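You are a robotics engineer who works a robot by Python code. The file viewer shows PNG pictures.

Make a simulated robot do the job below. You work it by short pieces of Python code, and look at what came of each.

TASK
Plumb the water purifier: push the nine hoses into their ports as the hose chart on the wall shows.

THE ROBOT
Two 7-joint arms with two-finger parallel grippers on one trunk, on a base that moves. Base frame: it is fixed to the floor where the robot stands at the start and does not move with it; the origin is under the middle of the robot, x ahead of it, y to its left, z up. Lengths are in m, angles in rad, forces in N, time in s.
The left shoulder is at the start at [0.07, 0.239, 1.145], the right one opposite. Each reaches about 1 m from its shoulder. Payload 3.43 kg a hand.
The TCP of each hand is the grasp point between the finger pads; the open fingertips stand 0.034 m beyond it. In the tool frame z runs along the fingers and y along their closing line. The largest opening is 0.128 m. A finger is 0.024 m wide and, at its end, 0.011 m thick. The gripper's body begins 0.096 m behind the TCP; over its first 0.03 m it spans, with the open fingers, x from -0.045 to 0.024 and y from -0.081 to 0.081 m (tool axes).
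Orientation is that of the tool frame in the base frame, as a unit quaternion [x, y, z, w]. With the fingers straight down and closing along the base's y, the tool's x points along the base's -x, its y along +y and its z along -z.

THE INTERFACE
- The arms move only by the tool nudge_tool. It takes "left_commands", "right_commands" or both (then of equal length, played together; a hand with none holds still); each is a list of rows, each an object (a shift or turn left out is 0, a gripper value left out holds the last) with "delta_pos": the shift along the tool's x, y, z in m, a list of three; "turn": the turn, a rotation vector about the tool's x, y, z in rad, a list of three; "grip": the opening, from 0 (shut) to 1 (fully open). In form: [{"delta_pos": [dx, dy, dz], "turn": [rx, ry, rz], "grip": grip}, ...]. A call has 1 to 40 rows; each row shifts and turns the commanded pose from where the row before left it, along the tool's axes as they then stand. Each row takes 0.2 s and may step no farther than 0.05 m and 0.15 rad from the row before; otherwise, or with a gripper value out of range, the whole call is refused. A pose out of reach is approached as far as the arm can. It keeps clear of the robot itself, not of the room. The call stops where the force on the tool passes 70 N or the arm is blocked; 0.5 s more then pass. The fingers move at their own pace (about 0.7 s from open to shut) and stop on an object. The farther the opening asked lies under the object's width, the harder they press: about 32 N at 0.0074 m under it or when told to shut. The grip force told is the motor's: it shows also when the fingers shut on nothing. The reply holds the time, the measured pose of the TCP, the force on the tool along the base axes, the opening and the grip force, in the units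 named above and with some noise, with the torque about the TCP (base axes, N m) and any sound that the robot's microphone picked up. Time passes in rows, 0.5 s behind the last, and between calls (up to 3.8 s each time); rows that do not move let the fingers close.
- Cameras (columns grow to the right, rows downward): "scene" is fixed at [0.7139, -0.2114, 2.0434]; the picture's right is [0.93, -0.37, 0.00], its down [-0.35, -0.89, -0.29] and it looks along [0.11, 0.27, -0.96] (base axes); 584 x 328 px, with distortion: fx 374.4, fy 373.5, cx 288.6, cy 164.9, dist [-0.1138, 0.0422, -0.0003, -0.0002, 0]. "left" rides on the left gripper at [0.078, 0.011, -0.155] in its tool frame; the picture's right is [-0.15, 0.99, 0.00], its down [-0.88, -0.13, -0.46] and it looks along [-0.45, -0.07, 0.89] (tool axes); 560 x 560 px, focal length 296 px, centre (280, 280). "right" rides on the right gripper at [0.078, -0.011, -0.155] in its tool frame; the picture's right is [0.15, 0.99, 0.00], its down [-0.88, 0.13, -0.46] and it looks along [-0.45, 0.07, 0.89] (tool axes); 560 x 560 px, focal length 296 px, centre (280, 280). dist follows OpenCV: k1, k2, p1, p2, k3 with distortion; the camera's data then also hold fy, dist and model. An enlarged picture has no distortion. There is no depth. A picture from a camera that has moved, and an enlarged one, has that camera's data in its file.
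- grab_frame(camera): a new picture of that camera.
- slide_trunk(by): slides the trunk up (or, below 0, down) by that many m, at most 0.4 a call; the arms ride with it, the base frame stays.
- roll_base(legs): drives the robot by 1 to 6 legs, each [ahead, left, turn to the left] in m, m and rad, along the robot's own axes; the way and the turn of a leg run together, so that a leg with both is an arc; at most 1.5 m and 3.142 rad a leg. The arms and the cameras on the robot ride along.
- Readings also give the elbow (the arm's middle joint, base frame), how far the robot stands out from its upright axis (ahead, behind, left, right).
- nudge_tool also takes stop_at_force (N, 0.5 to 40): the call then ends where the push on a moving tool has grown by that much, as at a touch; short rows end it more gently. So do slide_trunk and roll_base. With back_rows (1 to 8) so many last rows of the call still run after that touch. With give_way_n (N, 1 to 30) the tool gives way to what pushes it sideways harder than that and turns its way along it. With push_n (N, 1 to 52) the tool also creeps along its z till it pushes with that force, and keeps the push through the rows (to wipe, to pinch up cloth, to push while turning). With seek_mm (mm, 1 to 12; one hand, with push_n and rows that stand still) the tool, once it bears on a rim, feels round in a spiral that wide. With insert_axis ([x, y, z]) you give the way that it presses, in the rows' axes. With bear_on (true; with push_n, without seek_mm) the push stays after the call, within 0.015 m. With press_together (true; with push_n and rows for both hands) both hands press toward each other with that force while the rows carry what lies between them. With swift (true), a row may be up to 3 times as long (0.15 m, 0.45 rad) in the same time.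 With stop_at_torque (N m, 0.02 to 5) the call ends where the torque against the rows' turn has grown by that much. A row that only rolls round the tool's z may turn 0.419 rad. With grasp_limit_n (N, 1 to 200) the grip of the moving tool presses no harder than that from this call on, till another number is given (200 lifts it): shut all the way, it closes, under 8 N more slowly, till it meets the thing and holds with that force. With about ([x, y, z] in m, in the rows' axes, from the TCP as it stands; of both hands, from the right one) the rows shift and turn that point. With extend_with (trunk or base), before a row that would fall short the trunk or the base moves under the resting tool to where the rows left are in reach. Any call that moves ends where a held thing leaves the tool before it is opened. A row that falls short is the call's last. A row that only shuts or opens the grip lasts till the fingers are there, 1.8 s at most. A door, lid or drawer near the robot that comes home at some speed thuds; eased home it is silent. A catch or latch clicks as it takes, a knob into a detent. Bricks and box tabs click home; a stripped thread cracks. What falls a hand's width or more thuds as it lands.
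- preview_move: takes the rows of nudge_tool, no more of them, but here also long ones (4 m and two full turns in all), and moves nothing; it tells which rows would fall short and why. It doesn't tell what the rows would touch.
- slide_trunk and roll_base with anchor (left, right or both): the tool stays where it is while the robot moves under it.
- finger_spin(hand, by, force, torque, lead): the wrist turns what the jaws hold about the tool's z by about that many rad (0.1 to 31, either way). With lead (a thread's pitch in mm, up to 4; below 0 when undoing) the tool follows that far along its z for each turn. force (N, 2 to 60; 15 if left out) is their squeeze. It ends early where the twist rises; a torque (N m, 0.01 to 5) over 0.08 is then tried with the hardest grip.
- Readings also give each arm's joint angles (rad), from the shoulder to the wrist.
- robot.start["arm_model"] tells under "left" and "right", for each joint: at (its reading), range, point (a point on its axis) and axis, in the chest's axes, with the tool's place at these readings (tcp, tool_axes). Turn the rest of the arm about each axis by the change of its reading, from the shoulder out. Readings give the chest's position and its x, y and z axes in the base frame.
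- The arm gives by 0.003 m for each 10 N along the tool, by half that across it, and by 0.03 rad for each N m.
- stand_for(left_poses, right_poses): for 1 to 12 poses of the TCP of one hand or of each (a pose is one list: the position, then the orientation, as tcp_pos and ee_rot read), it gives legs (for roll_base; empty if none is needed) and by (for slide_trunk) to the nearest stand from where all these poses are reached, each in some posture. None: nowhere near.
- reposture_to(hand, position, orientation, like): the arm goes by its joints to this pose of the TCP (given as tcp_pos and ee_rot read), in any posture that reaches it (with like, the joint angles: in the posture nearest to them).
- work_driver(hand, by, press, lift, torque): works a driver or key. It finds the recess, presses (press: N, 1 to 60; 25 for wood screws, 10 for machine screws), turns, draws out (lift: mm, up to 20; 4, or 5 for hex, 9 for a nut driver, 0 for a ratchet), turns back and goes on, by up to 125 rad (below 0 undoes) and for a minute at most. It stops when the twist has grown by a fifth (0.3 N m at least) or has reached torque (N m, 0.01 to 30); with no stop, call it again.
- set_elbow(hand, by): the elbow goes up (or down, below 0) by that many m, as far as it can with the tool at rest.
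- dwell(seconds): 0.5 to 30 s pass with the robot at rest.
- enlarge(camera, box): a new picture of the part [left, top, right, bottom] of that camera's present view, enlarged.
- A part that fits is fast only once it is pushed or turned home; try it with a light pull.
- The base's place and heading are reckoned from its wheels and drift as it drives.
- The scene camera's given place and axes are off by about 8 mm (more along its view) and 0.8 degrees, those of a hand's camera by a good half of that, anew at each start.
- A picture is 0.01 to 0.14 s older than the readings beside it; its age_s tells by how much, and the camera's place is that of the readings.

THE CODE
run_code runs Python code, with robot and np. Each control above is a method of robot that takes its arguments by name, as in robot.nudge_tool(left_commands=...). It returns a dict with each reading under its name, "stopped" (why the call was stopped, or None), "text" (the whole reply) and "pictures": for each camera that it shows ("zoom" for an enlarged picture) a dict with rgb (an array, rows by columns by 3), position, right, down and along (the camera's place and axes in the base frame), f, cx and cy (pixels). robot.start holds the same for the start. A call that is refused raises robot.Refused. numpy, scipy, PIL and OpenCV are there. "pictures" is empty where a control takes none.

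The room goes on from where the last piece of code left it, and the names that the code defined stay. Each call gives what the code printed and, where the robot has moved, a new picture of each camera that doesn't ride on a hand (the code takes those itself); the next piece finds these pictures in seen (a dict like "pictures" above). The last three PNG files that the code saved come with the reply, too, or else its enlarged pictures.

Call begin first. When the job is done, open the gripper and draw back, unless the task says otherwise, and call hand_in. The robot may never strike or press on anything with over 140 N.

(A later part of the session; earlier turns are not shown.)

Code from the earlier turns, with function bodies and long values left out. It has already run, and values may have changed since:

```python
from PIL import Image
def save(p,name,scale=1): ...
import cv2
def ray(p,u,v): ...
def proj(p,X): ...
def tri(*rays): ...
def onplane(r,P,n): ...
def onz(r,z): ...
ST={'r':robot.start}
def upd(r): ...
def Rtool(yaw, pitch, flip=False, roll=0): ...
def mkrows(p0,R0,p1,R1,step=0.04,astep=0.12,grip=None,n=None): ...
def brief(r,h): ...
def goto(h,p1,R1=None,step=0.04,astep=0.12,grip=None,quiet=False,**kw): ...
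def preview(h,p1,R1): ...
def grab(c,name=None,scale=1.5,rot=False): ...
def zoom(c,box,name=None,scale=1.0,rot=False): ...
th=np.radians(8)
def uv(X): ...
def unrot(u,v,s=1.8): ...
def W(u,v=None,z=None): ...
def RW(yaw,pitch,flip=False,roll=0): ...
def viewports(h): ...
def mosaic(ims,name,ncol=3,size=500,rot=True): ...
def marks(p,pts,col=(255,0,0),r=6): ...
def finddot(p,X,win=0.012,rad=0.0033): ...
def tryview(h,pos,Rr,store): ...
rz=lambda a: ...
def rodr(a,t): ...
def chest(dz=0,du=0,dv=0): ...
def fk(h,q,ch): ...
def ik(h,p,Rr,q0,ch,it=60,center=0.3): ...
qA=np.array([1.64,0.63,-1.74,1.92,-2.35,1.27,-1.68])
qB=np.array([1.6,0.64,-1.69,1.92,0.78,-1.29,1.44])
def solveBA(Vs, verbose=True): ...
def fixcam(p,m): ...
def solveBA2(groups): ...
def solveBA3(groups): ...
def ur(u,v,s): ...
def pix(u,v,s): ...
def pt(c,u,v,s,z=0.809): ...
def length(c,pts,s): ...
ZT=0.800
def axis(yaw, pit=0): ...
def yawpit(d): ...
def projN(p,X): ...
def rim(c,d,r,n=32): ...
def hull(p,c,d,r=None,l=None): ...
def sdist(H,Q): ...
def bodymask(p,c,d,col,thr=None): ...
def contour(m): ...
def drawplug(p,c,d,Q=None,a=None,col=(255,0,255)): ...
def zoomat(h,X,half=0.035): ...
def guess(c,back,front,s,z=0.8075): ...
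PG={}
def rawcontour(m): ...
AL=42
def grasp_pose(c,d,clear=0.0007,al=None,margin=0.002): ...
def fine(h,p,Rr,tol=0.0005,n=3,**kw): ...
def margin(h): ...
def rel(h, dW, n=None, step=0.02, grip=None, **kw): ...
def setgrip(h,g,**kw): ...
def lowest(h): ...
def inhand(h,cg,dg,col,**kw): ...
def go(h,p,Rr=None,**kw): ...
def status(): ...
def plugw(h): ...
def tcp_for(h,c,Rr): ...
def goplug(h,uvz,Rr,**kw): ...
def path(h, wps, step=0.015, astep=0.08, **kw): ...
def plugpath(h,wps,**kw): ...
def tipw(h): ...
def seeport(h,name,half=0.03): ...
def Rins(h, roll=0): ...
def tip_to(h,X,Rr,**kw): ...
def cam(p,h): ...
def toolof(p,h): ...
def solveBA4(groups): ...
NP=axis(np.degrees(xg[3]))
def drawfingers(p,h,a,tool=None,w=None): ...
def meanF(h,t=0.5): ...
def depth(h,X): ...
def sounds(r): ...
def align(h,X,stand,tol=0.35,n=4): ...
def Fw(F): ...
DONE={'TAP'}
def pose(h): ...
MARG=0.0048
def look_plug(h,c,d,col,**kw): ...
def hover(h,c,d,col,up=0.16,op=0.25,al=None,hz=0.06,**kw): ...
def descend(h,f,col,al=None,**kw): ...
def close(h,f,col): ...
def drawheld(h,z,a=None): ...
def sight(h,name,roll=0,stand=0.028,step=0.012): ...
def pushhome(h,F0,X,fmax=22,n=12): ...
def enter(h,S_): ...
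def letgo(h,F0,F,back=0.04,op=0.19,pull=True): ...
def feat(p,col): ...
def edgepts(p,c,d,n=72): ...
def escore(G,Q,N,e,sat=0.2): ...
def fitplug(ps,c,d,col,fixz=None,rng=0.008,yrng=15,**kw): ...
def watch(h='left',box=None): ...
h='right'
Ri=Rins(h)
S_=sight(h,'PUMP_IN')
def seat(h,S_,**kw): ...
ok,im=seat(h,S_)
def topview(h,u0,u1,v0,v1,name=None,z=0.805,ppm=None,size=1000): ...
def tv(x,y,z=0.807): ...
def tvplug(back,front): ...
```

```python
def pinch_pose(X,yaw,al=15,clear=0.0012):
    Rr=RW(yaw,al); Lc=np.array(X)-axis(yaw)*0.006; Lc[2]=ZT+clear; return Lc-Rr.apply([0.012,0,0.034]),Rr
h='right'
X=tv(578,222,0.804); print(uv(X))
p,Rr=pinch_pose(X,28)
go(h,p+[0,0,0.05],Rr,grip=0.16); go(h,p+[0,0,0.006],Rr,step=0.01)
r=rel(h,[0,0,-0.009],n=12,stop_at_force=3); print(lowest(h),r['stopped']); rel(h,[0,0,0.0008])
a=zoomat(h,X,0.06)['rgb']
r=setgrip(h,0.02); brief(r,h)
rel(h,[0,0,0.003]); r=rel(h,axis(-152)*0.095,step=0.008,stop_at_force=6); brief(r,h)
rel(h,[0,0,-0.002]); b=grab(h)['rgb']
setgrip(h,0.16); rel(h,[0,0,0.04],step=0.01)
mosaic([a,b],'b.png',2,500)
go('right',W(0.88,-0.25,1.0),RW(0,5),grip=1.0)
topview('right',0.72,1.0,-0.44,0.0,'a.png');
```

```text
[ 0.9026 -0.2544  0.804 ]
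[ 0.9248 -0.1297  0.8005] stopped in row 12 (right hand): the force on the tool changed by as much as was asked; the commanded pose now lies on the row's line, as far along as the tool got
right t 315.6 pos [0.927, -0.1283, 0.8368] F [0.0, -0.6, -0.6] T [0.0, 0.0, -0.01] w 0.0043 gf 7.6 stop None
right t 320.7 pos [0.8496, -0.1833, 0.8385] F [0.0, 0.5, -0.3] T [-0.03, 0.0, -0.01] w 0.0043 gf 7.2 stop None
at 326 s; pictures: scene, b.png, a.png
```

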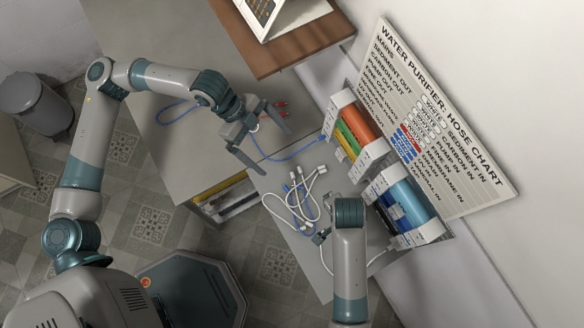

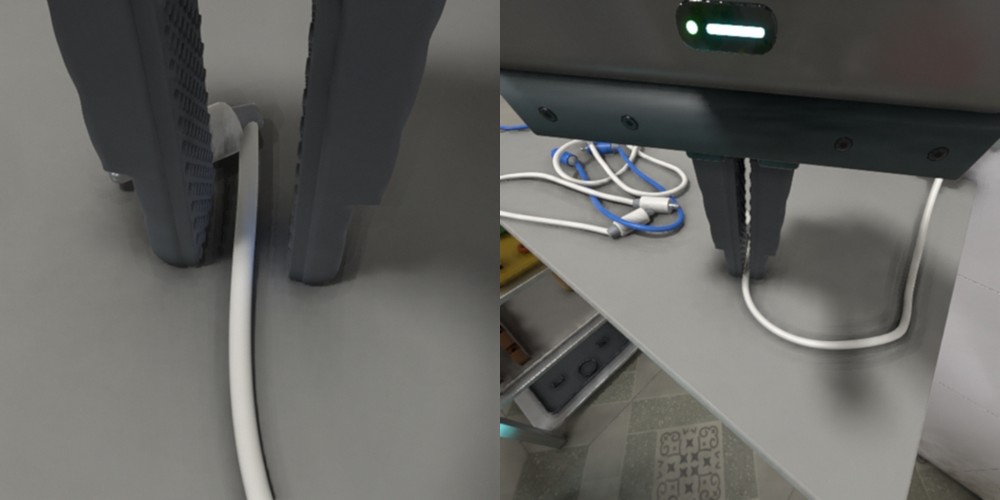

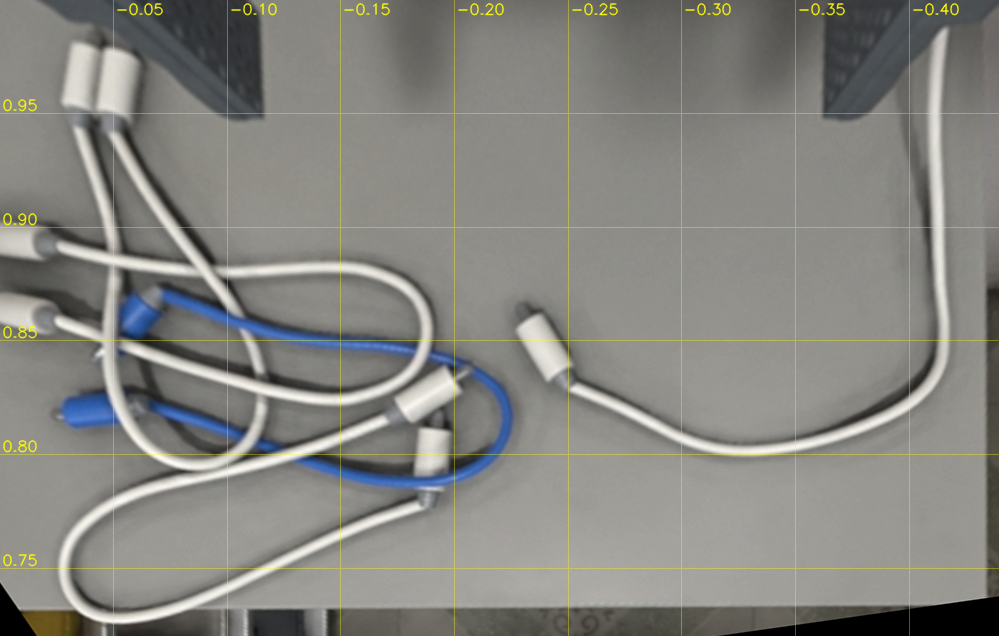

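```python
def pick(h,c,d,col,op=0.22,up=0.14,al=None,**kw):
    f=hover(h,c,d,col,op=op,up=up,al=al,**kw)
    if f['rms']<0.4: mosaic([f['im']],'a.png',1,600); raise RuntimeError('poor fit')
    f=descend(h,f,col,rng=0.004,yrng=5,al=al); ST['f']=f
    if not(f['touch'] and f['rms']>0.35): mosaic([f['im'],grab(h)['rgb']],'a.png',2,600); raise RuntimeError('bad descent')
    im=close(h,f,col); return [f['im'],im]
ims=pick('right',*tvplug((557,372),(532,318)),'white',op=0.17)
Ri=Rins(h)
plugpath(h,[((0.86,-0.27,0.90),RW(15,AL)),((0.90,-0.36,0.95),Ri)],step=0.012)
S_=sight(h,'CARB_OUT')
mosaic(ims+[S_['im'],grab('left')['rgb']],'a.png',2,520); status()
```

```text
plug [ 0.8463 -0.2399  0.807 ] yaw 31.9 rms 0.69 moved [-1.5 -0.4  0. ]
  touch True z 0.8006 shift [-0.6  0.2 -0.5] cg [ 0.4 -0.1 36. ] dg [-0.745 -0.004  0.668] rms 0.68
  width 0.0125 0.0125 None
   CARB_OUT seen-model [ 0.  -0.4 -1. ] port-tip [28.6  2.8 -0.7]
left tcp [0.801 0.021 1.102] elb [0.5  0.38 1.18] F [-0.6, -0.4, 0.6] w 0.1279 marg [1.32 1.42 1.26 0.62 1.05 0.83 2.86]
right tcp [ 0.942 -0.388  0.975] elb [ 0.61 -0.68  1.12] F [0.1, -0.5, -0.6] w 0.0125 marg [1.49 1.05 1.14 0.72 2.02 0.65 1.84]
at 343 s; pictures: scene, a.png
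```

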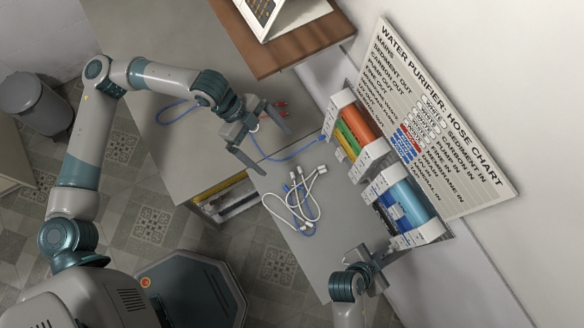

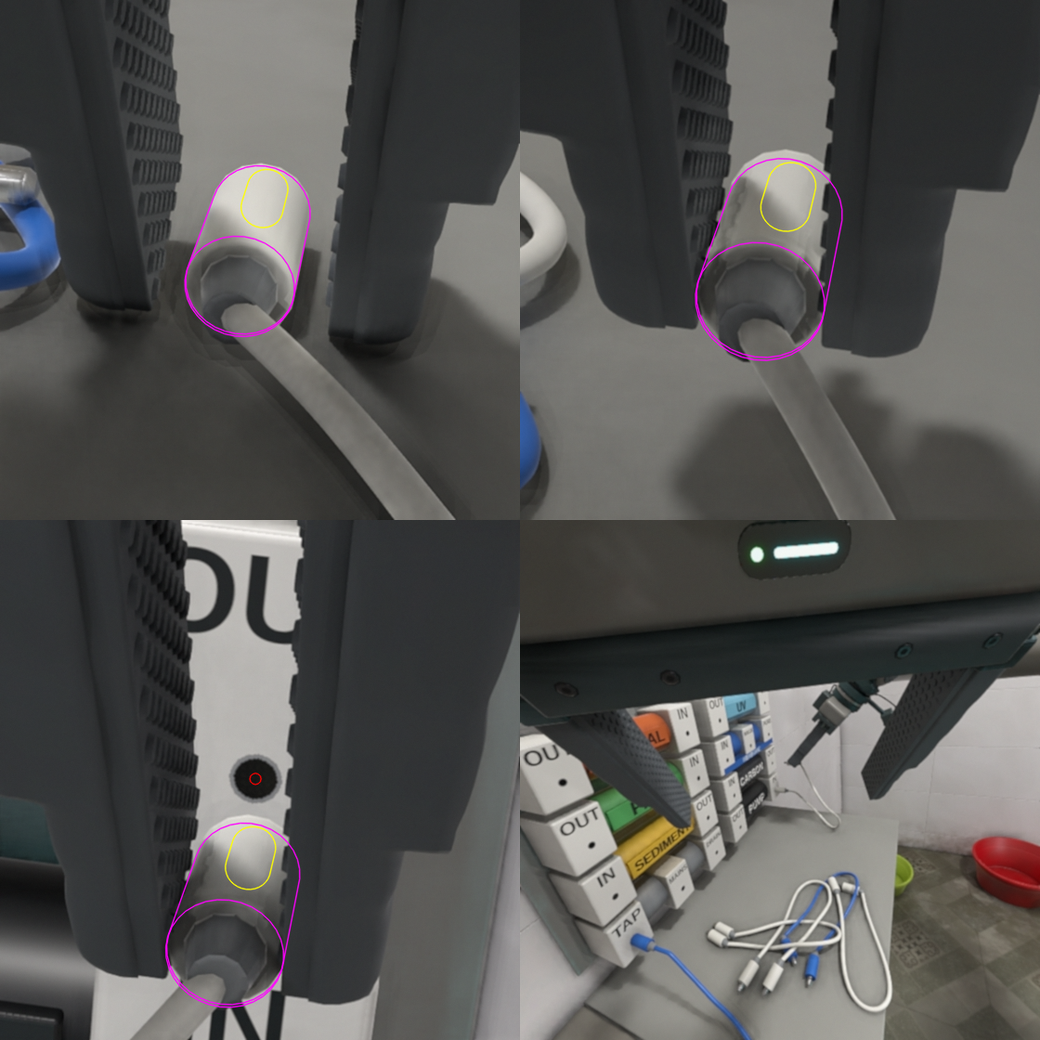

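```python
S_['e'][2]-=0.0006
ok,im=seat(h,S_); print(ok)
if ok:
    pT,RT=pose(h); go(h,pT+RT.apply([0,0,-0.08])); go(h,W(0.86,-0.12,1.0),RW(0,5),grip=1.0); mosaic([im],'b.png',1,450)
    topview('right',0.70,1.0,-0.30,0.12,'a.png')
```

```text
entered [ 3.5 -0.1  1.1] [-0.7 -1.5 -0.5] []
    [3.4 0.5 1.3] [-4.3 -1.2  0.5]  []
    [ 3.9 -0.   0.7] [-8.5 -1.6 -0.2]  []
    [ 5.6 -0.4  1.5] [-12.6  -1.2   0.9]  []
    [ 7.6 -0.6  0.6] [-9.  -1.4 -0.8]  ['heard: snap']
   pull [ 3.2 -1.4 -1.8] moved 0.4 mm
True
at 361 s; pictures: scene, b.png, a.png
```

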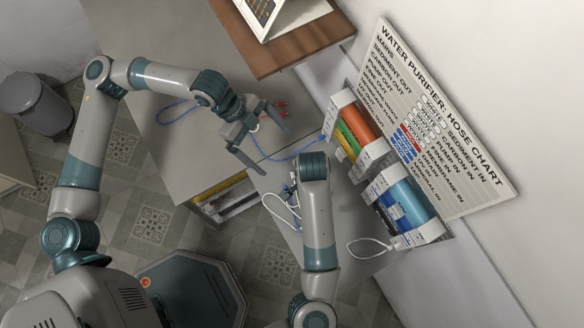

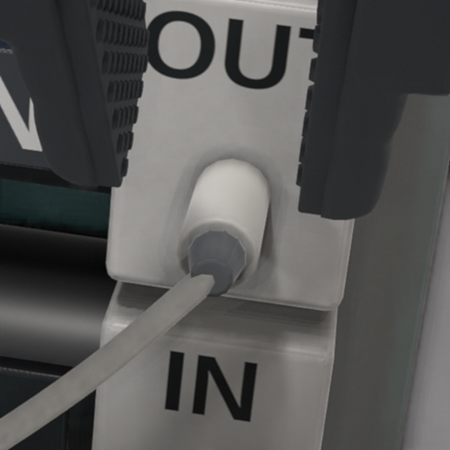

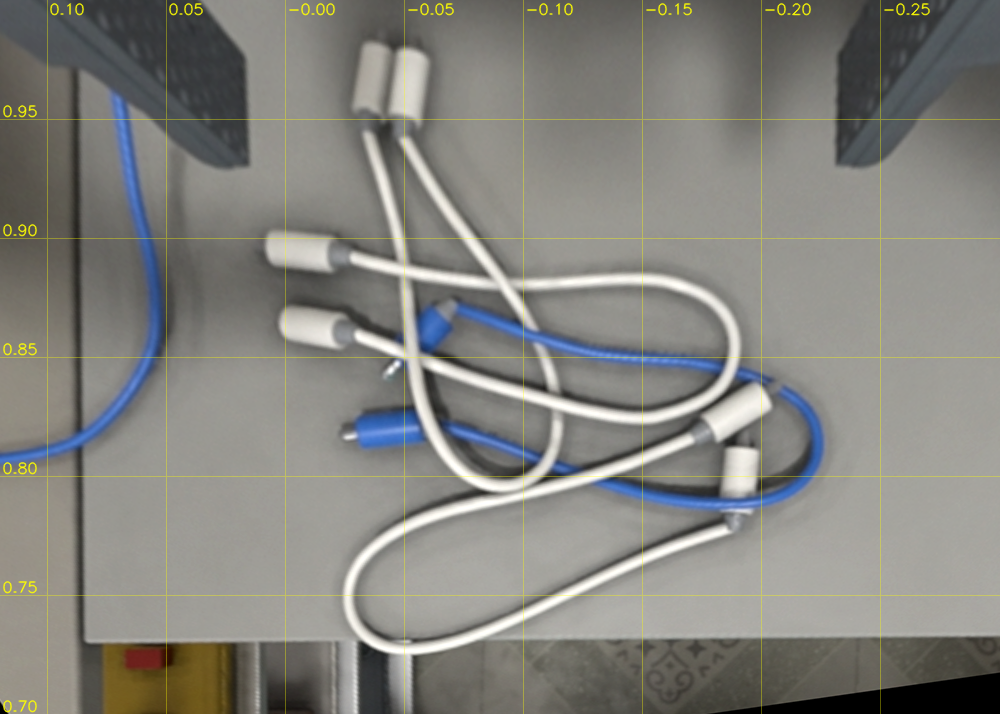

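```python
def pinch(h,X,yaw,al=15,op=0.16,g=0.012):
    p,Rr=pinch_pose(X,yaw,al)
    go(h,p+[0,0,0.06],Rr,grip=op); go(h,p+[0,0,0.007],Rr,step=0.012)
    r=rel(h,[0,0,-0.010],n=12,stop_at_force=3); print('  pinch z',lowest(h)[2].round(4),bool(r['stopped'])); rel(h,[0,0,0.0008])
    a=zoomat(h,X,0.06)['rgb']; r=setgrip(h,g); print('  w',r[h+'_width'],r[h+'_grip_force']); return a
def golow(h,uvz,Rr=None,**kw):
    Rr=pose(h)[1] if Rr is None else Rr; return go(h,W(*uvz)-Rr.apply([0.012,0,0.034]),Rr,**kw)
go('left',W(0.80,0.20,1.08),RW(-70,42))
h='right'; X=tv(349,598,0.803); print(uv(X))
a=pinch(h,X,0)
golow(h,(0.76,-0.03,0.85),step=0.01); b=watch('left',[130,80,430,380])
golow(h,(0.80,-0.09,0.95),step=0.012); c_=watch('left',[130,80,430,380])
golow(h,(0.83,-0.15,1.04),step=0.012); d_=watch('left',[130,80,430,380])
mosaic([a,b,c_,d_],'a.png',2,520); status()
```

```text
[ 0.7487 -0.026   0.803 ]
  pinch z 0.8005 True
  w 0.004 31.6
left tcp [0.801 0.2   1.079] elb [0.43 0.42 1.15] F [0.3, 1.1, -0.8] w 0.1279 marg [1.44 1.37 1.37 0.97 0.77 0.6  2.17]
right tcp [ 0.833 -0.15   1.076] elb [ 0.67 -0.46  1.21] F [-0.4, 0.2, 0.0] w 0.0038 marg [1.25 0.52 1.23 1.06 1.43 0.23 1.69]
at 378 s; pictures: scene, a.png
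```

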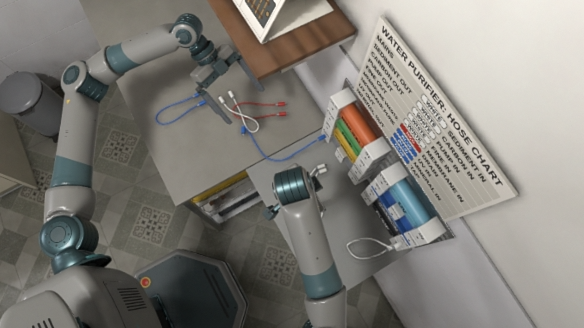

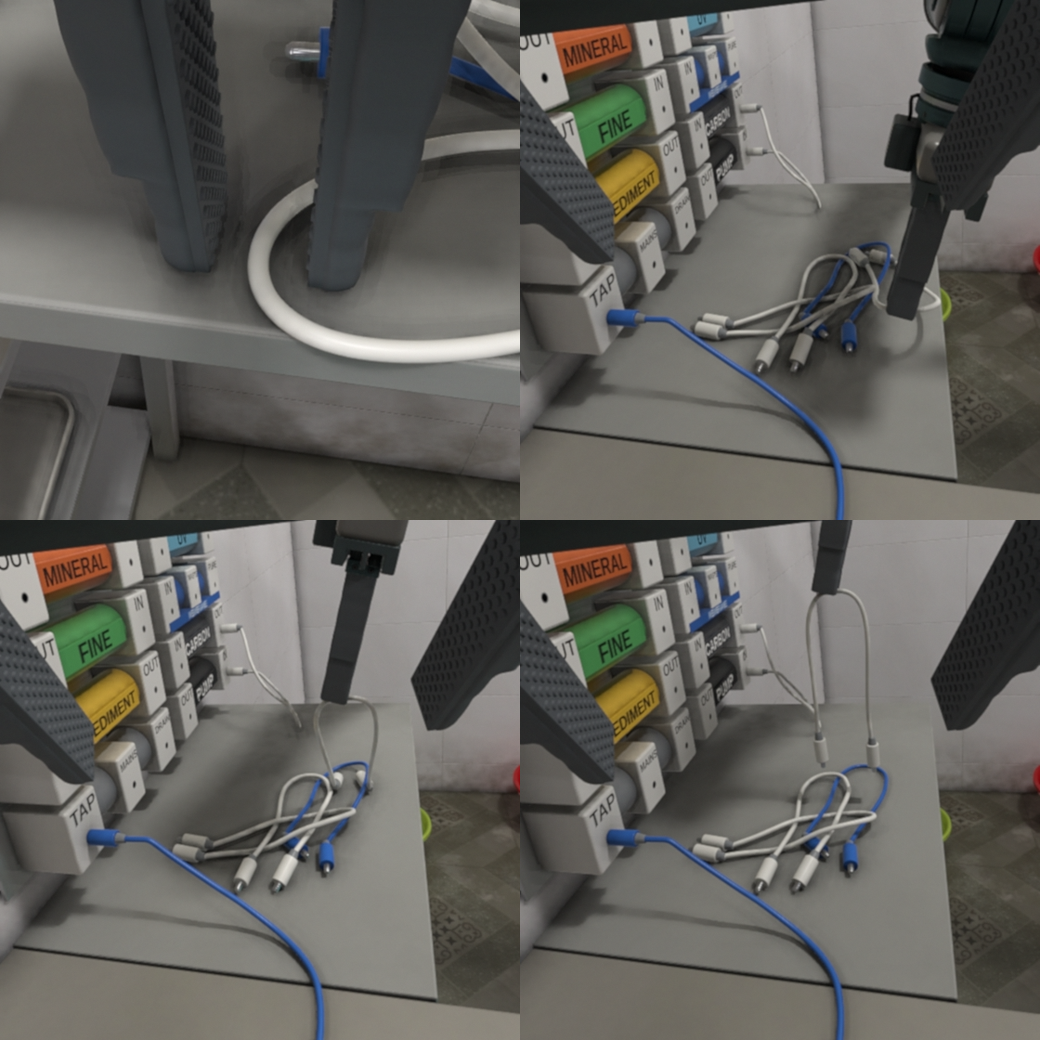

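```python
def lowpath(h,wps,**kw): return path(h,[(W(*x)-Rr.apply([0.012,0,0.034]),Rr) for x,Rr in wps],**kw)
R9=RW(90,15)
golow(h,(0.86,-0.27,1.06),R9,step=0.015,astep=0.1); golow(h,(0.905,-0.275,1.03),R9,step=0.01); upd(robot.dwell(seconds=1.5))
a=watch('left',[130,80,430,380])
lowpath(h,[((0.90,-0.275,1.0),R9),((0.86,-0.275,0.975),R9),((0.80,-0.275,0.92),R9),((0.76,-0.275,0.86),R9),((0.745,-0.275,0.804),R9)],step=0.01)
setgrip(h,0.14); rel(h,[0,0,0.05],step=0.012)
go(h,W(0.86,-0.18,1.0),RW(0,5),grip=1.0); mosaic([a],'b.png',1,450)
topview('right',0.70,1.0,-0.42,0.06,'a.png');
```

```text
at 399 s; pictures: scene, b.png, a.png
```

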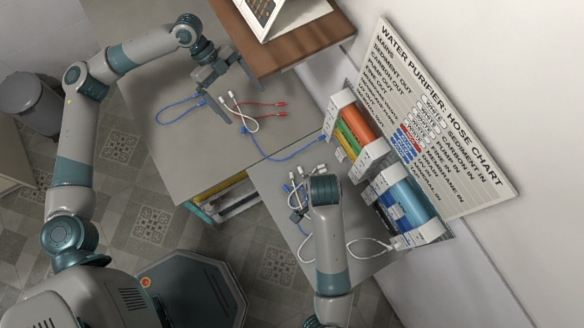

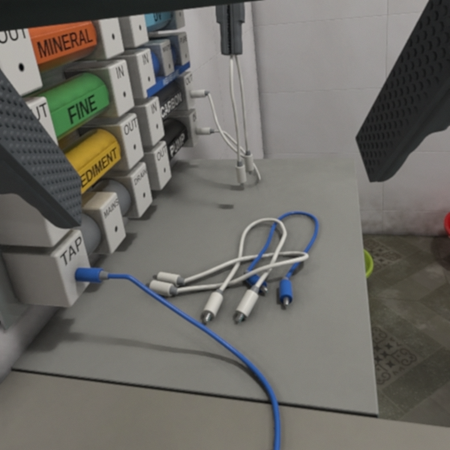

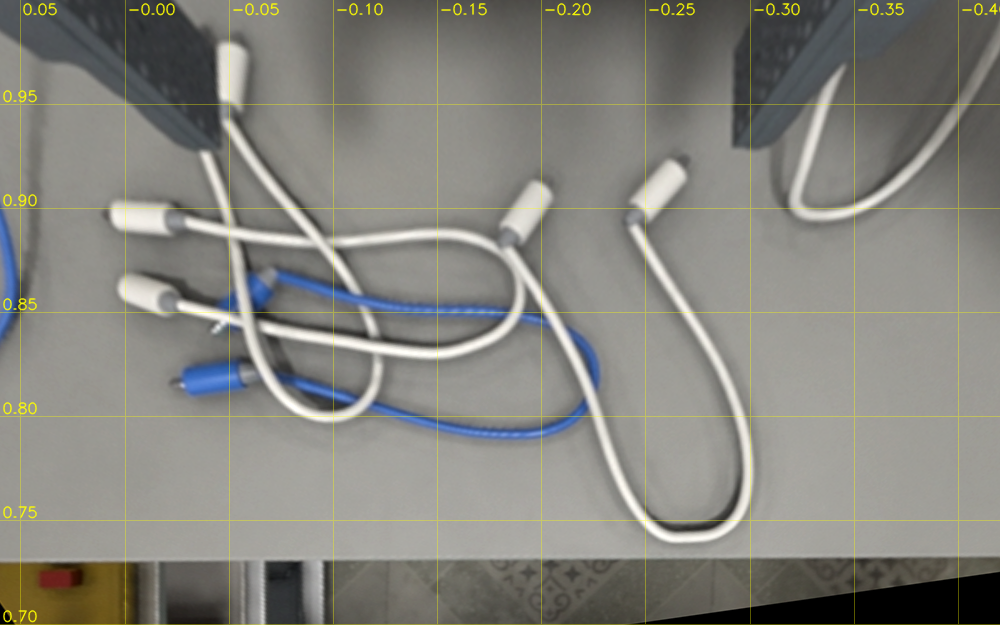

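```python
PG['W4a']=tvplug((513,230),(542,187)); PG['W4b']=tvplug((641,208),(678,168)); PG['W1a']=tvplug((168,219),(112,215))
go('right',W(0.78,-0.50,1.08),RW(35,40))
c,d=PG['W1a']; p,Rr=grasp_pose(c,d,margin=MARG); print(uv(c),yawpit(d))
for al in (42,30):
  p,Rr=grasp_pose(c,d,margin=MARG,al=al)
  for q0 in (qA,qB):
    q,err,m,pts=ik('left',p,Rr,q0,chest(),it=80); print(al,q.round(2),round(err,4),m.round(2),uv(pts[3]))
p,Rr=grasp_pose(c,d,margin=MARG)
p0,R0=pose('left'); rows=mkrows(p0,R0,W(0.85,0.0,1.05),RW(10,35))+mkrows(W(0.85,0.0,1.05),RW(10,35),p+[0,0,0.14],Rr)+mkrows(p+[0,0,0.14],Rr,p,Rr)
print(robot.preview_move(left_commands=rows)['text'])
```

```text
[ 0.8951 -0.0083  0.807 ] (np.float64(85.91438322002493), np.float64(0.0))
42 [ 1.62  0.08 -2.11  1.11 -1.71  1.71 -0.63] 0.0 [1.34 0.48 0.46 1.07 1.15 0.3  2.37] [0.6756 0.0408 1.1461]
42 [ 1.61  0.09 -2.09  1.11  1.41 -1.72  2.51] 0.0 [1.35 0.49 0.48 1.07 1.45 0.28 0.49] [0.6756 0.043  1.1425]
30 [ 1.64  0.2  -2.02  1.2  -1.66  1.61 -0.65] 0.0 [1.32 0.6  0.54 1.16 1.2  0.4  2.35] [0.6717 0.0895 1.157 ]
30 [ 1.63  0.2  -2.    1.2   1.46 -1.62  2.49] 0.0 [1.33 0.6  0.57 1.16 1.4  0.39 0.51] [0.6716 0.0915 1.1529]
every row is in reach
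at 401 s; pictures: scene
```

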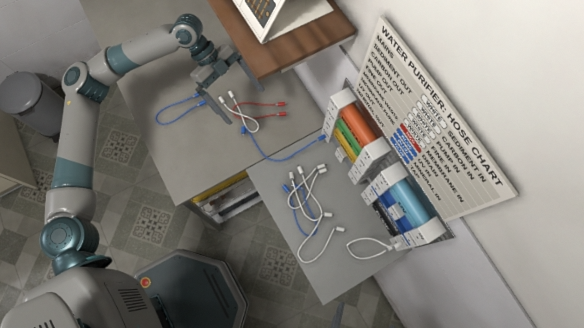

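```python
h='left'
go(h,W(0.85,0.0,1.05),RW(10,35))
ims=pick(h,*PG['W1a'],'white',op=0.2)
go('right',W(0.76,-0.40,1.05),RW(45,42))
def watchat(h,uvz,half=0.16): return zoomat(h,W(*uvz),half)['rgb']
for x,y in [((0.895,-0.02,0.92),70),((0.91,-0.03,1.02),30)]:
    r=goplug(h,x,RW(y,AL),step=0.012,astep=0.1,stop_at_force=5); ims.append(watchat('right',(0.86,-0.08,0.87),0.18))
mosaic(ims,'a.png',2,520); status()
```

```text
plug [ 0.8934 -0.0103  0.807 ] yaw 83.0 rms 0.90 moved [-1.3 -2.2  0. ]
  touch True z 0.8005 shift [ 0.8  0.  -1.8] cg [ 0.6  0.3 36. ] dg [-0.741  0.009  0.671] rms 0.71
  width 0.0119 0.0119 None
left tcp [ 0.889 -0.042  1.047] elb [0.61 0.18 1.31] F [0.2, 0.3, -0.3] w 0.0119 marg [0.92 0.81 0.56 0.71 1.63 0.54 1.09]
right tcp [ 0.76  -0.398  1.052] elb [ 0.5  -0.79  1.1 ] F [-0.1, 0.5, 0.7] w 0.1277 marg [1.6  1.4  1.54 0.31 1.46 0.74 2.59]
at 430 s; pictures: scene, a.png
```

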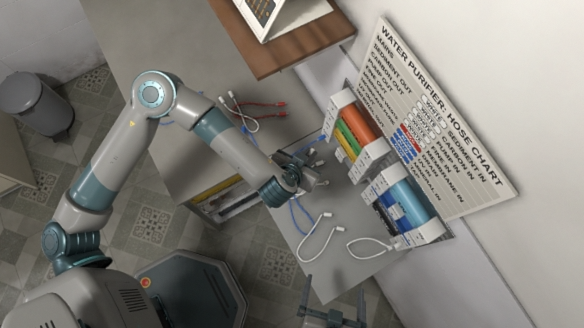

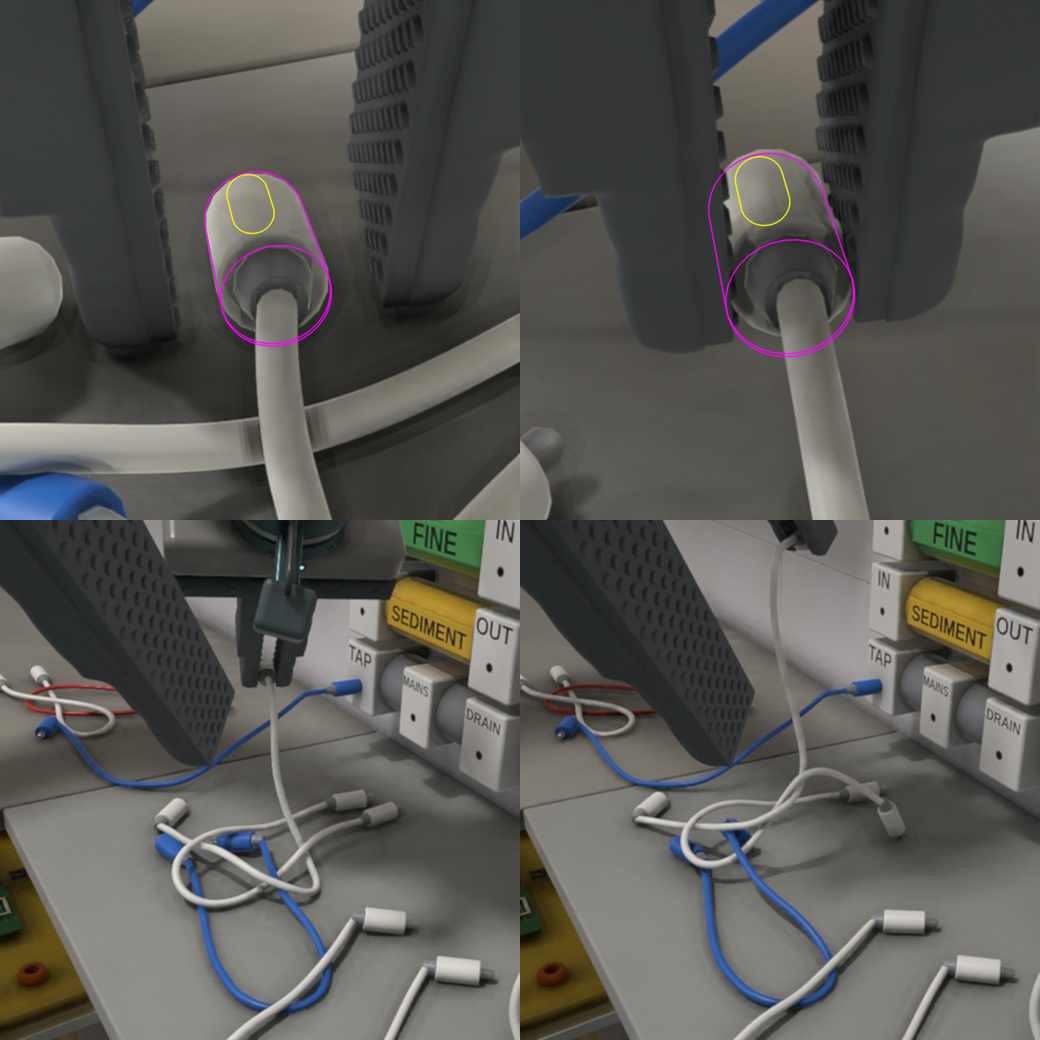

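```python
ims=[]
for x,y in [((0.91,-0.04,1.09),10),((0.91,-0.05,1.15),0),((0.91,-0.06,1.20),0),((0.91,-0.06,1.25),0)]:
    r=goplug(h,x,RW(y,AL),step=0.012,astep=0.1,stop_at_force=5); ims.append(watchat('right',(0.86,-0.06,0.88),0.18))
mosaic(ims,'a.png',2,520); status()
```

```text
left tcp [ 0.885 -0.06   1.276] elb [0.54 0.22 1.4 ] F [-0.1, -1.1, -0.4] w 0.0121 marg [0.67 0.92 0.77 0.88 1.32 0.67 1.88]
right tcp [ 0.76  -0.397  1.052] elb [ 0.5  -0.79  1.11] F [-0.8, -0.5, 0.3] w 0.1277 marg [1.61 1.4  1.54 0.31 1.46 0.75 2.59]
at 445 s; pictures: scene, a.png
```

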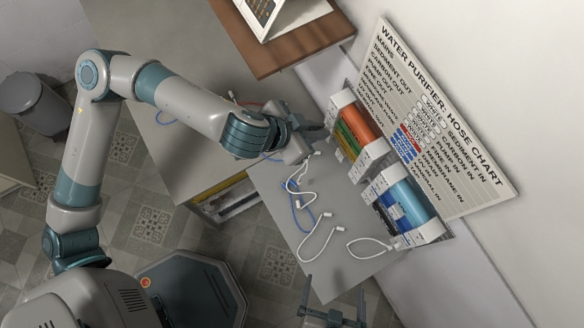

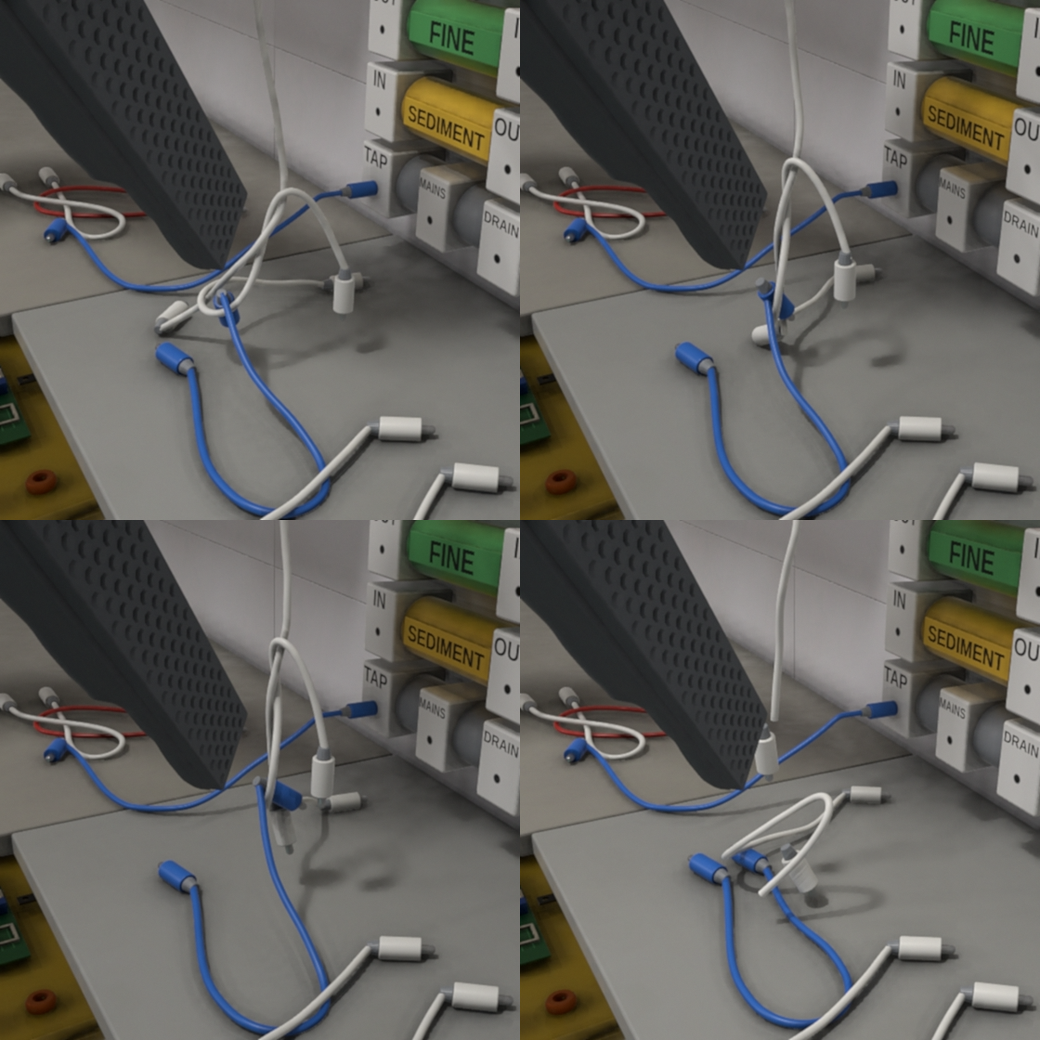

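```python
goplug('left',(0.78,-0.02,1.26),RW(-10,AL),step=0.02); goplug('left',(0.76,0.24,1.26),RW(-20,AL),step=0.02)
go('right',W(0.86,-0.14,1.02),RW(0,5),grip=1.0)
topview('right',0.70,1.02,-0.36,0.12,'a.png'); status()
```

```text
left tcp [0.738 0.249 1.286] elb [0.35 0.43 1.26] F [0.4, 0.0, -0.7] w 0.0122 marg [0.54 1.29 0.87 0.74 1.04 0.54 2.77]
right tcp [ 0.859 -0.139  1.022] elb [ 0.68 -0.43  1.17] F [0.5, -0.1, -0.3] w 0.1277 marg [1.34 0.44 1.26 1.16 1.42 0.21 1.86]
at 456 s; pictures: scene, a.png
```

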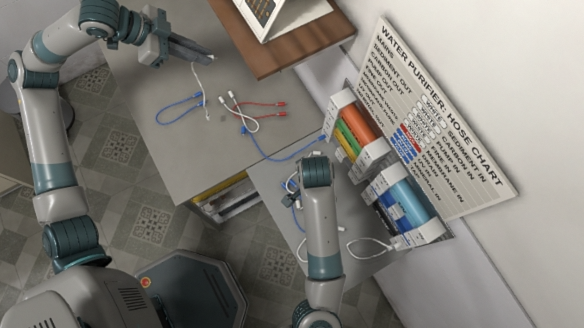

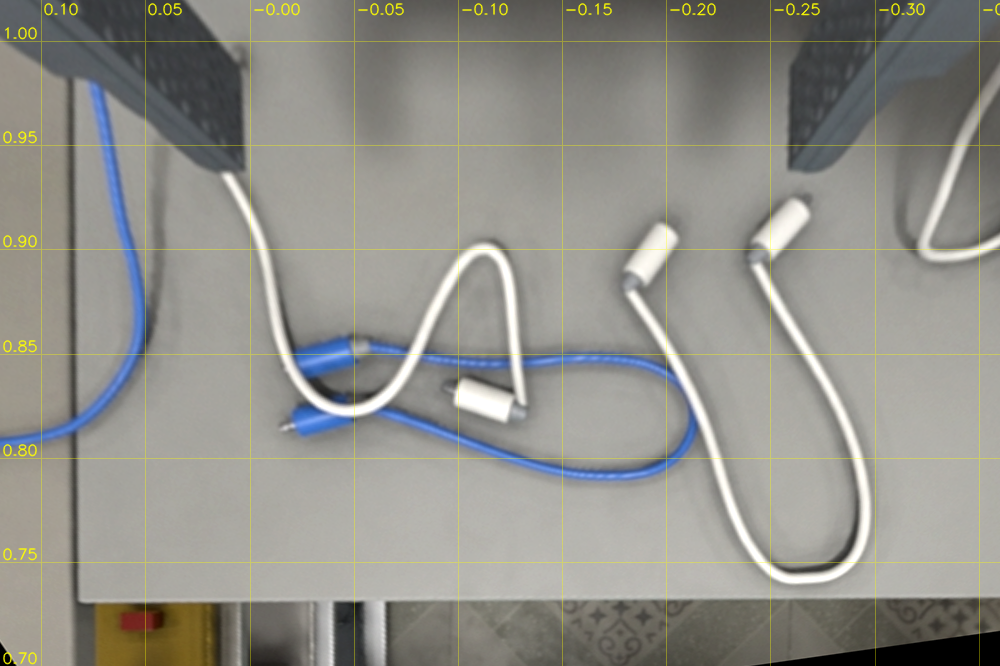

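```python
def putdown(h):
    r=rel(h,[0,0,-0.012],n=12,stop_at_force=3); print('  down z',lowest(h)[2].round(4),bool(r['stopped'])); rel(h,[0,0,0.0008])
    c,d=plugw(h); setgrip(h,0.2); rel(h,[0,0,0.05],step=0.012); return c,d
go('right',W(0.78,-0.45,1.08),RW(30,40))
h='left'; Ri=RW(0,AL)
goplug(h,(0.66,0.56,1.22),Ri,step=0.02); upd(robot.dwell(seconds=1.5))
plugpath(h,[((0.66,0.56,1.17),Ri),((0.69,0.55,1.12),Ri),((0.76,0.52,1.0),Ri),((0.83,0.50,0.88),Ri),((0.86,0.49,0.815),Ri)],step=0.015)
PG['W1']=putdown(h)
go(h,W(0.78,0.36,1.12),RW(0,0),grip=1.0)
topview('left',0.5,1.0,0.05,0.70,'a.png'); status()
```

```text
down z 0.8005 True
left tcp [0.78  0.359 1.119] elb [0.45 0.39 1.27] F [0.0, -0.4, 0.0] w 0.1277 marg [0.81 1.46 0.65 1.24 1.07 0.2  2.81]
right tcp [ 0.781 -0.451  1.078] elb [ 0.49 -0.8   1.13] F [-0.1, 0.9, 0.0] w 0.1277 marg [1.52 1.44 1.51 0.34 1.51 0.64 2.41]
at 480 s; pictures: scene, a.png
```

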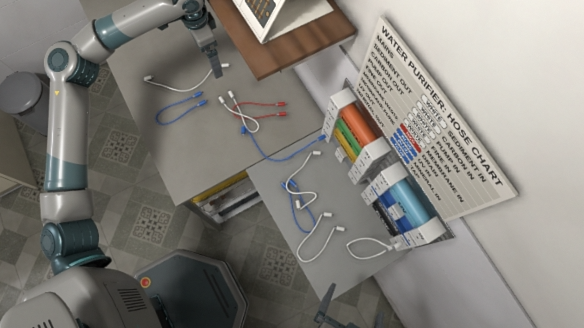

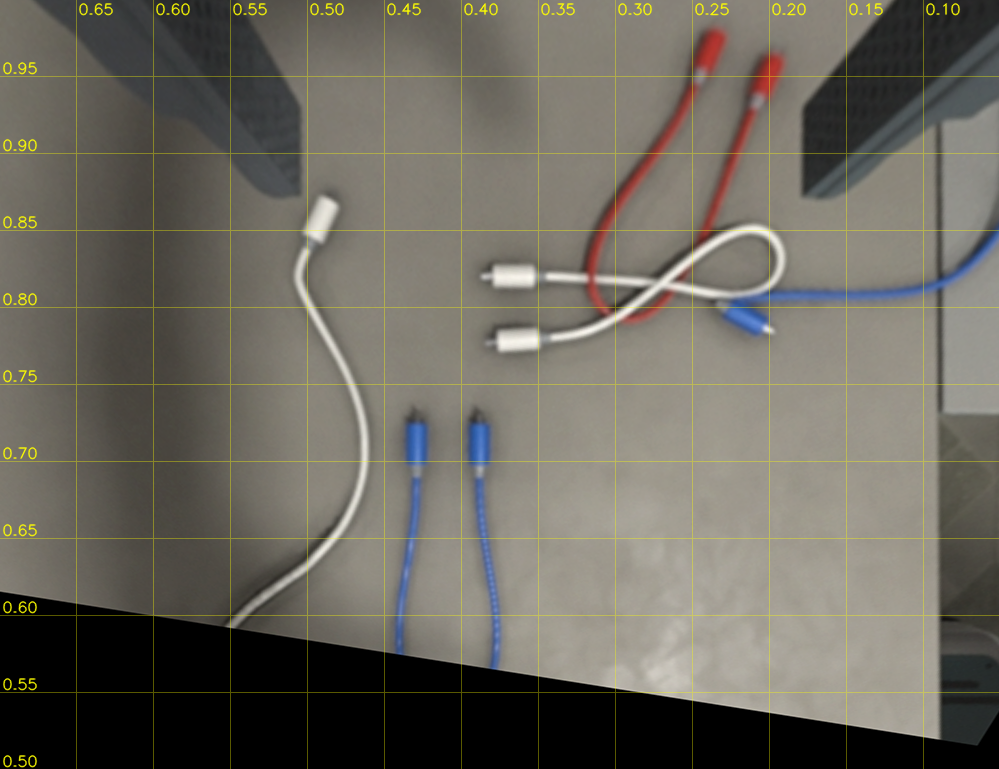

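```python
PG['W1']=tvplug((315,236),(329,199)); PG['Ra']=tvplug((706,64),(716,32)); PG['Rb']=tvplug((762,90),(775,57)); PG['W5lo']=tvplug((537,339),(498,341));PG['W5up']=tvplug((534,276),(494,276))
PG['B3l']=tvplug((416,462),(416,423));PG['B3r']=tvplug((480,462),(479,423))
go('left',W(0.74,0.22,1.10),RW(-55,40))
h='right'
a=pinch(h,W(0.874,-0.090,0.804),-25)
golow(h,(0.88,-0.09,0.90),step=0.012); b=watchat('left',(0.87,-0.08,0.88),0.2)
golow(h,(0.88,-0.10,1.0),step=0.012); 
golow(h,(0.88,-0.14,1.12),RW(0,15),step=0.015); c_=watchat('left',(0.87,-0.12,0.93),0.2)
mosaic([a,b,c_],'a.png',3,480); status()
```

```text
pinch z 0.7999 False
  w 0.0038 31.7
left tcp [0.74  0.222 1.101] elb [0.34 0.45 1.19] F [-0.7, 0.0, 0.5] w 0.1277 marg [0.98 1.17 0.89 0.69 0.8  0.76 2.47]
right tcp [ 0.883 -0.141  1.156] elb [ 0.66 -0.42  1.26] F [-0.1, -0.3, -0.9] w 0.0038 marg [1.15 0.41 1.28 1.07 1.44 0.19 1.92]
at 499 s; pictures: scene, a.png
```

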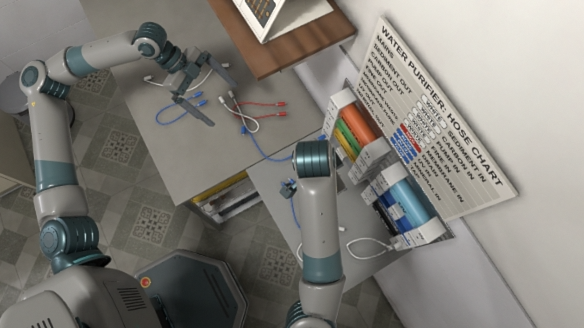

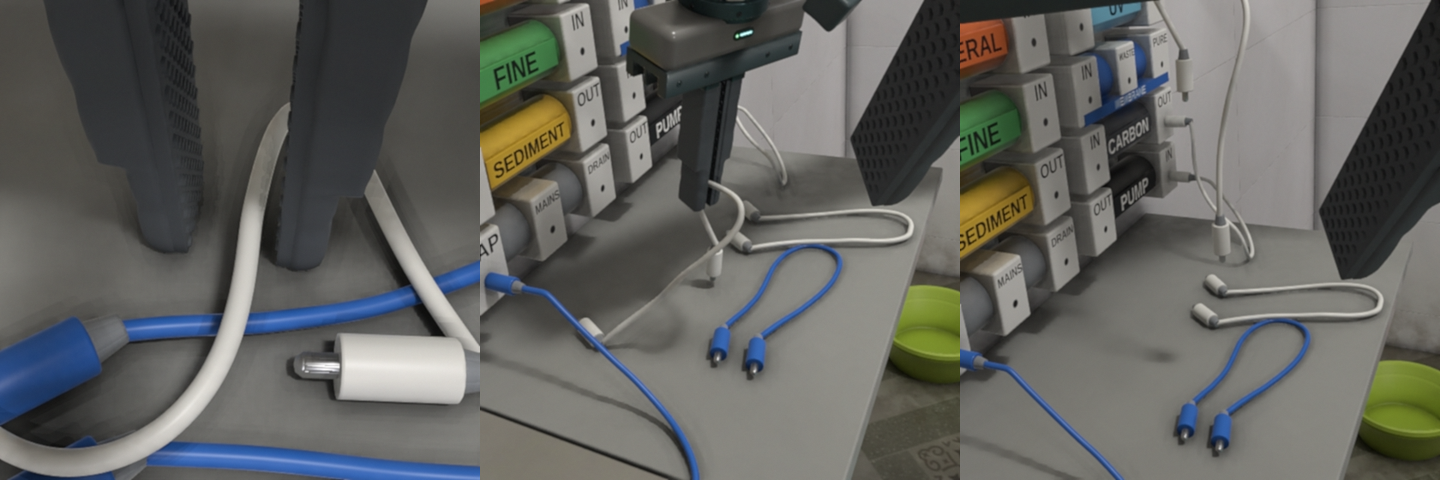

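```python
golow('right',(0.86,-0.47,1.16),RW(20,15),step=0.02)
h='left'
go(h,W(0.86,-0.10,1.0),RW(-45,10),grip=1.0)
topview('left',0.72,0.98,-0.32,0.06,'a.png',size=800);
```

```text
at 507 s; pictures: scene, a.png
```

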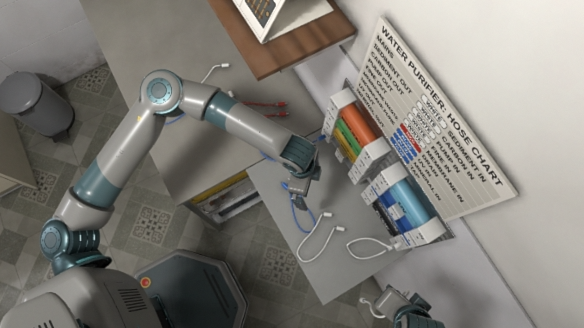

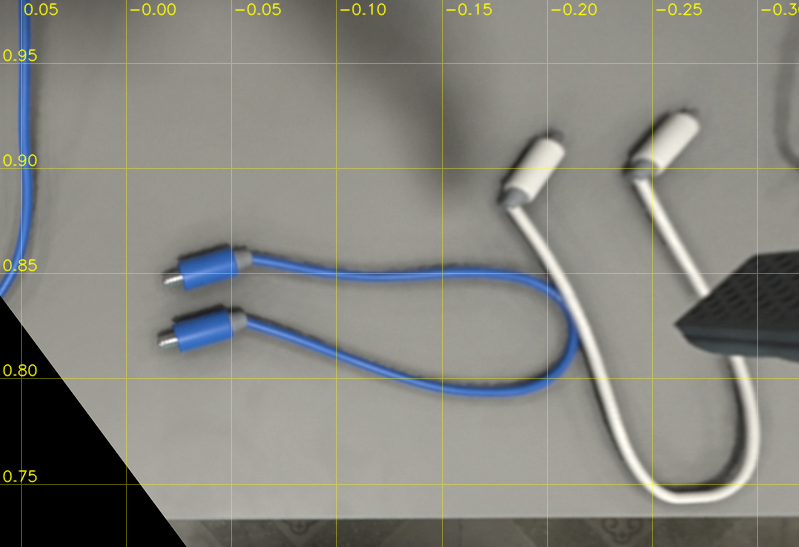

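```python
a=pinch(h,tv(515,391,0.803),-75,op=0.15)
golow(h,(0.795,-0.15,0.812),step=0.008)
golow(h,(0.81,-0.08,0.92),step=0.012); golow(h,(0.80,-0.03,1.08),step=0.015)
b=grab('right')['rgb']
Rl=RW(-75,15)
golow(h,(0.72,0.19,1.08),Rl,step=0.02); upd(robot.dwell(seconds=1.5))
sc=robot.grab_frame(camera='scene')['pictures']['scene']
mosaic([a,b],'a.png',2,480); status()
```

```text
pinch z 0.8011 False
  w 0.004 31.4
left tcp [0.722 0.186 1.114] elb [0.42 0.41 1.24] F [0.0, -0.5, -0.8] w 0.0037 marg [0.89 1.41 0.86 0.74 0.86 0.37 2.37]
right tcp [ 0.864 -0.469  1.197] elb [ 0.58 -0.69  1.27] F [0.3, -0.2, -0.4] w 0.0039 marg [1.08 1.08 1.25 1.08 1.21 0.19 2.56]
at 526 s; pictures: scene, a.png
```

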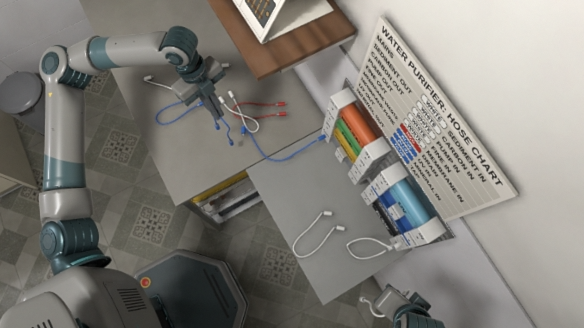

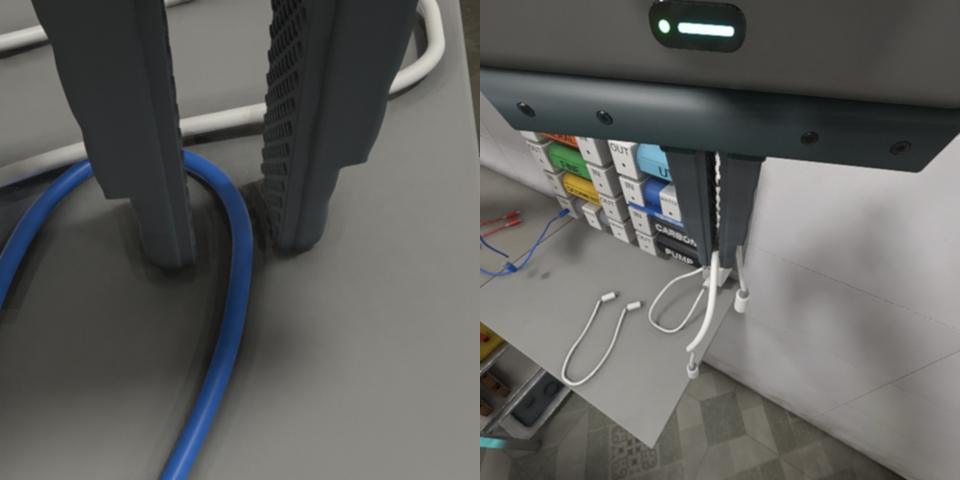

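```python
Rl=RW(-95,5)
lowpath(h,[((0.735,0.22,1.03),Rl),((0.68,0.22,0.985),Rl),((0.61,0.22,0.92),Rl),((0.56,0.22,0.86),Rl),((0.535,0.22,0.804),Rl)],step=0.012)
setgrip(h,0.14); rel(h,[0,0,0.06],step=0.012)
go(h,W(0.72,0.22,1.10),RW(-55,40),grip=1.0)
h='right'; R9=RW(80,12)
golow(h,(0.87,-0.14,1.12),RW(40,15),step=0.02); golow(h,(0.90,-0.10,1.09),R9,step=0.015); upd(robot.dwell(seconds=1.5))
a=watchat('left',(0.88,-0.09,0.92),0.22); mosaic([a],'a.png',1,600); status()
```

```text
left tcp [0.72  0.221 1.101] elb [0.33 0.45 1.18] F [-0.3, -0.1, -1.2] w 0.1283 marg [0.99 1.13 0.94 0.64 0.81 0.75 2.5 ]
right tcp [ 0.902 -0.094  1.126] elb [ 0.66 -0.36  1.25] F [0.2, -1.0, -0.2] w 0.0039 marg [1.16 0.28 1.27 0.67 1.22 0.28 2.48]
at 545 s; pictures: scene, a.png
```

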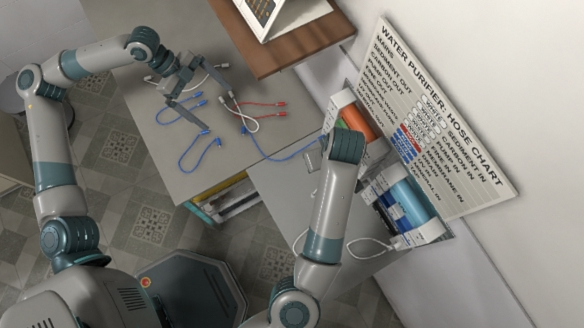

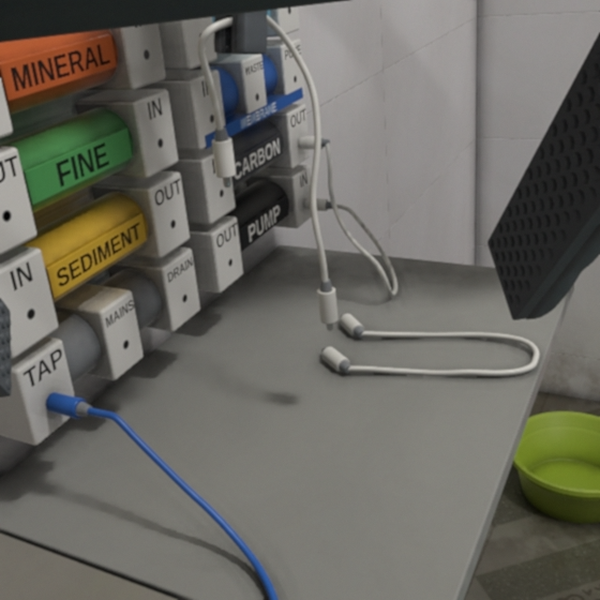

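```python
lowpath(h,[((0.925,-0.09,1.045),R9),((0.885,-0.08,1.0),R9),((0.83,-0.06,0.93),R9),((0.785,-0.045,0.87),R9),((0.755,-0.03,0.804),R9)],step=0.01)
setgrip(h,0.14); rel(h,[0,0,0.07],step=0.012)
go(h,W(0.86,-0.14,1.02),RW(0,5),grip=1.0)
topview('right',0.70,1.02,-0.36,0.12,'a.png',size=900);
```

```text
at 559 s; pictures: scene, a.png
```

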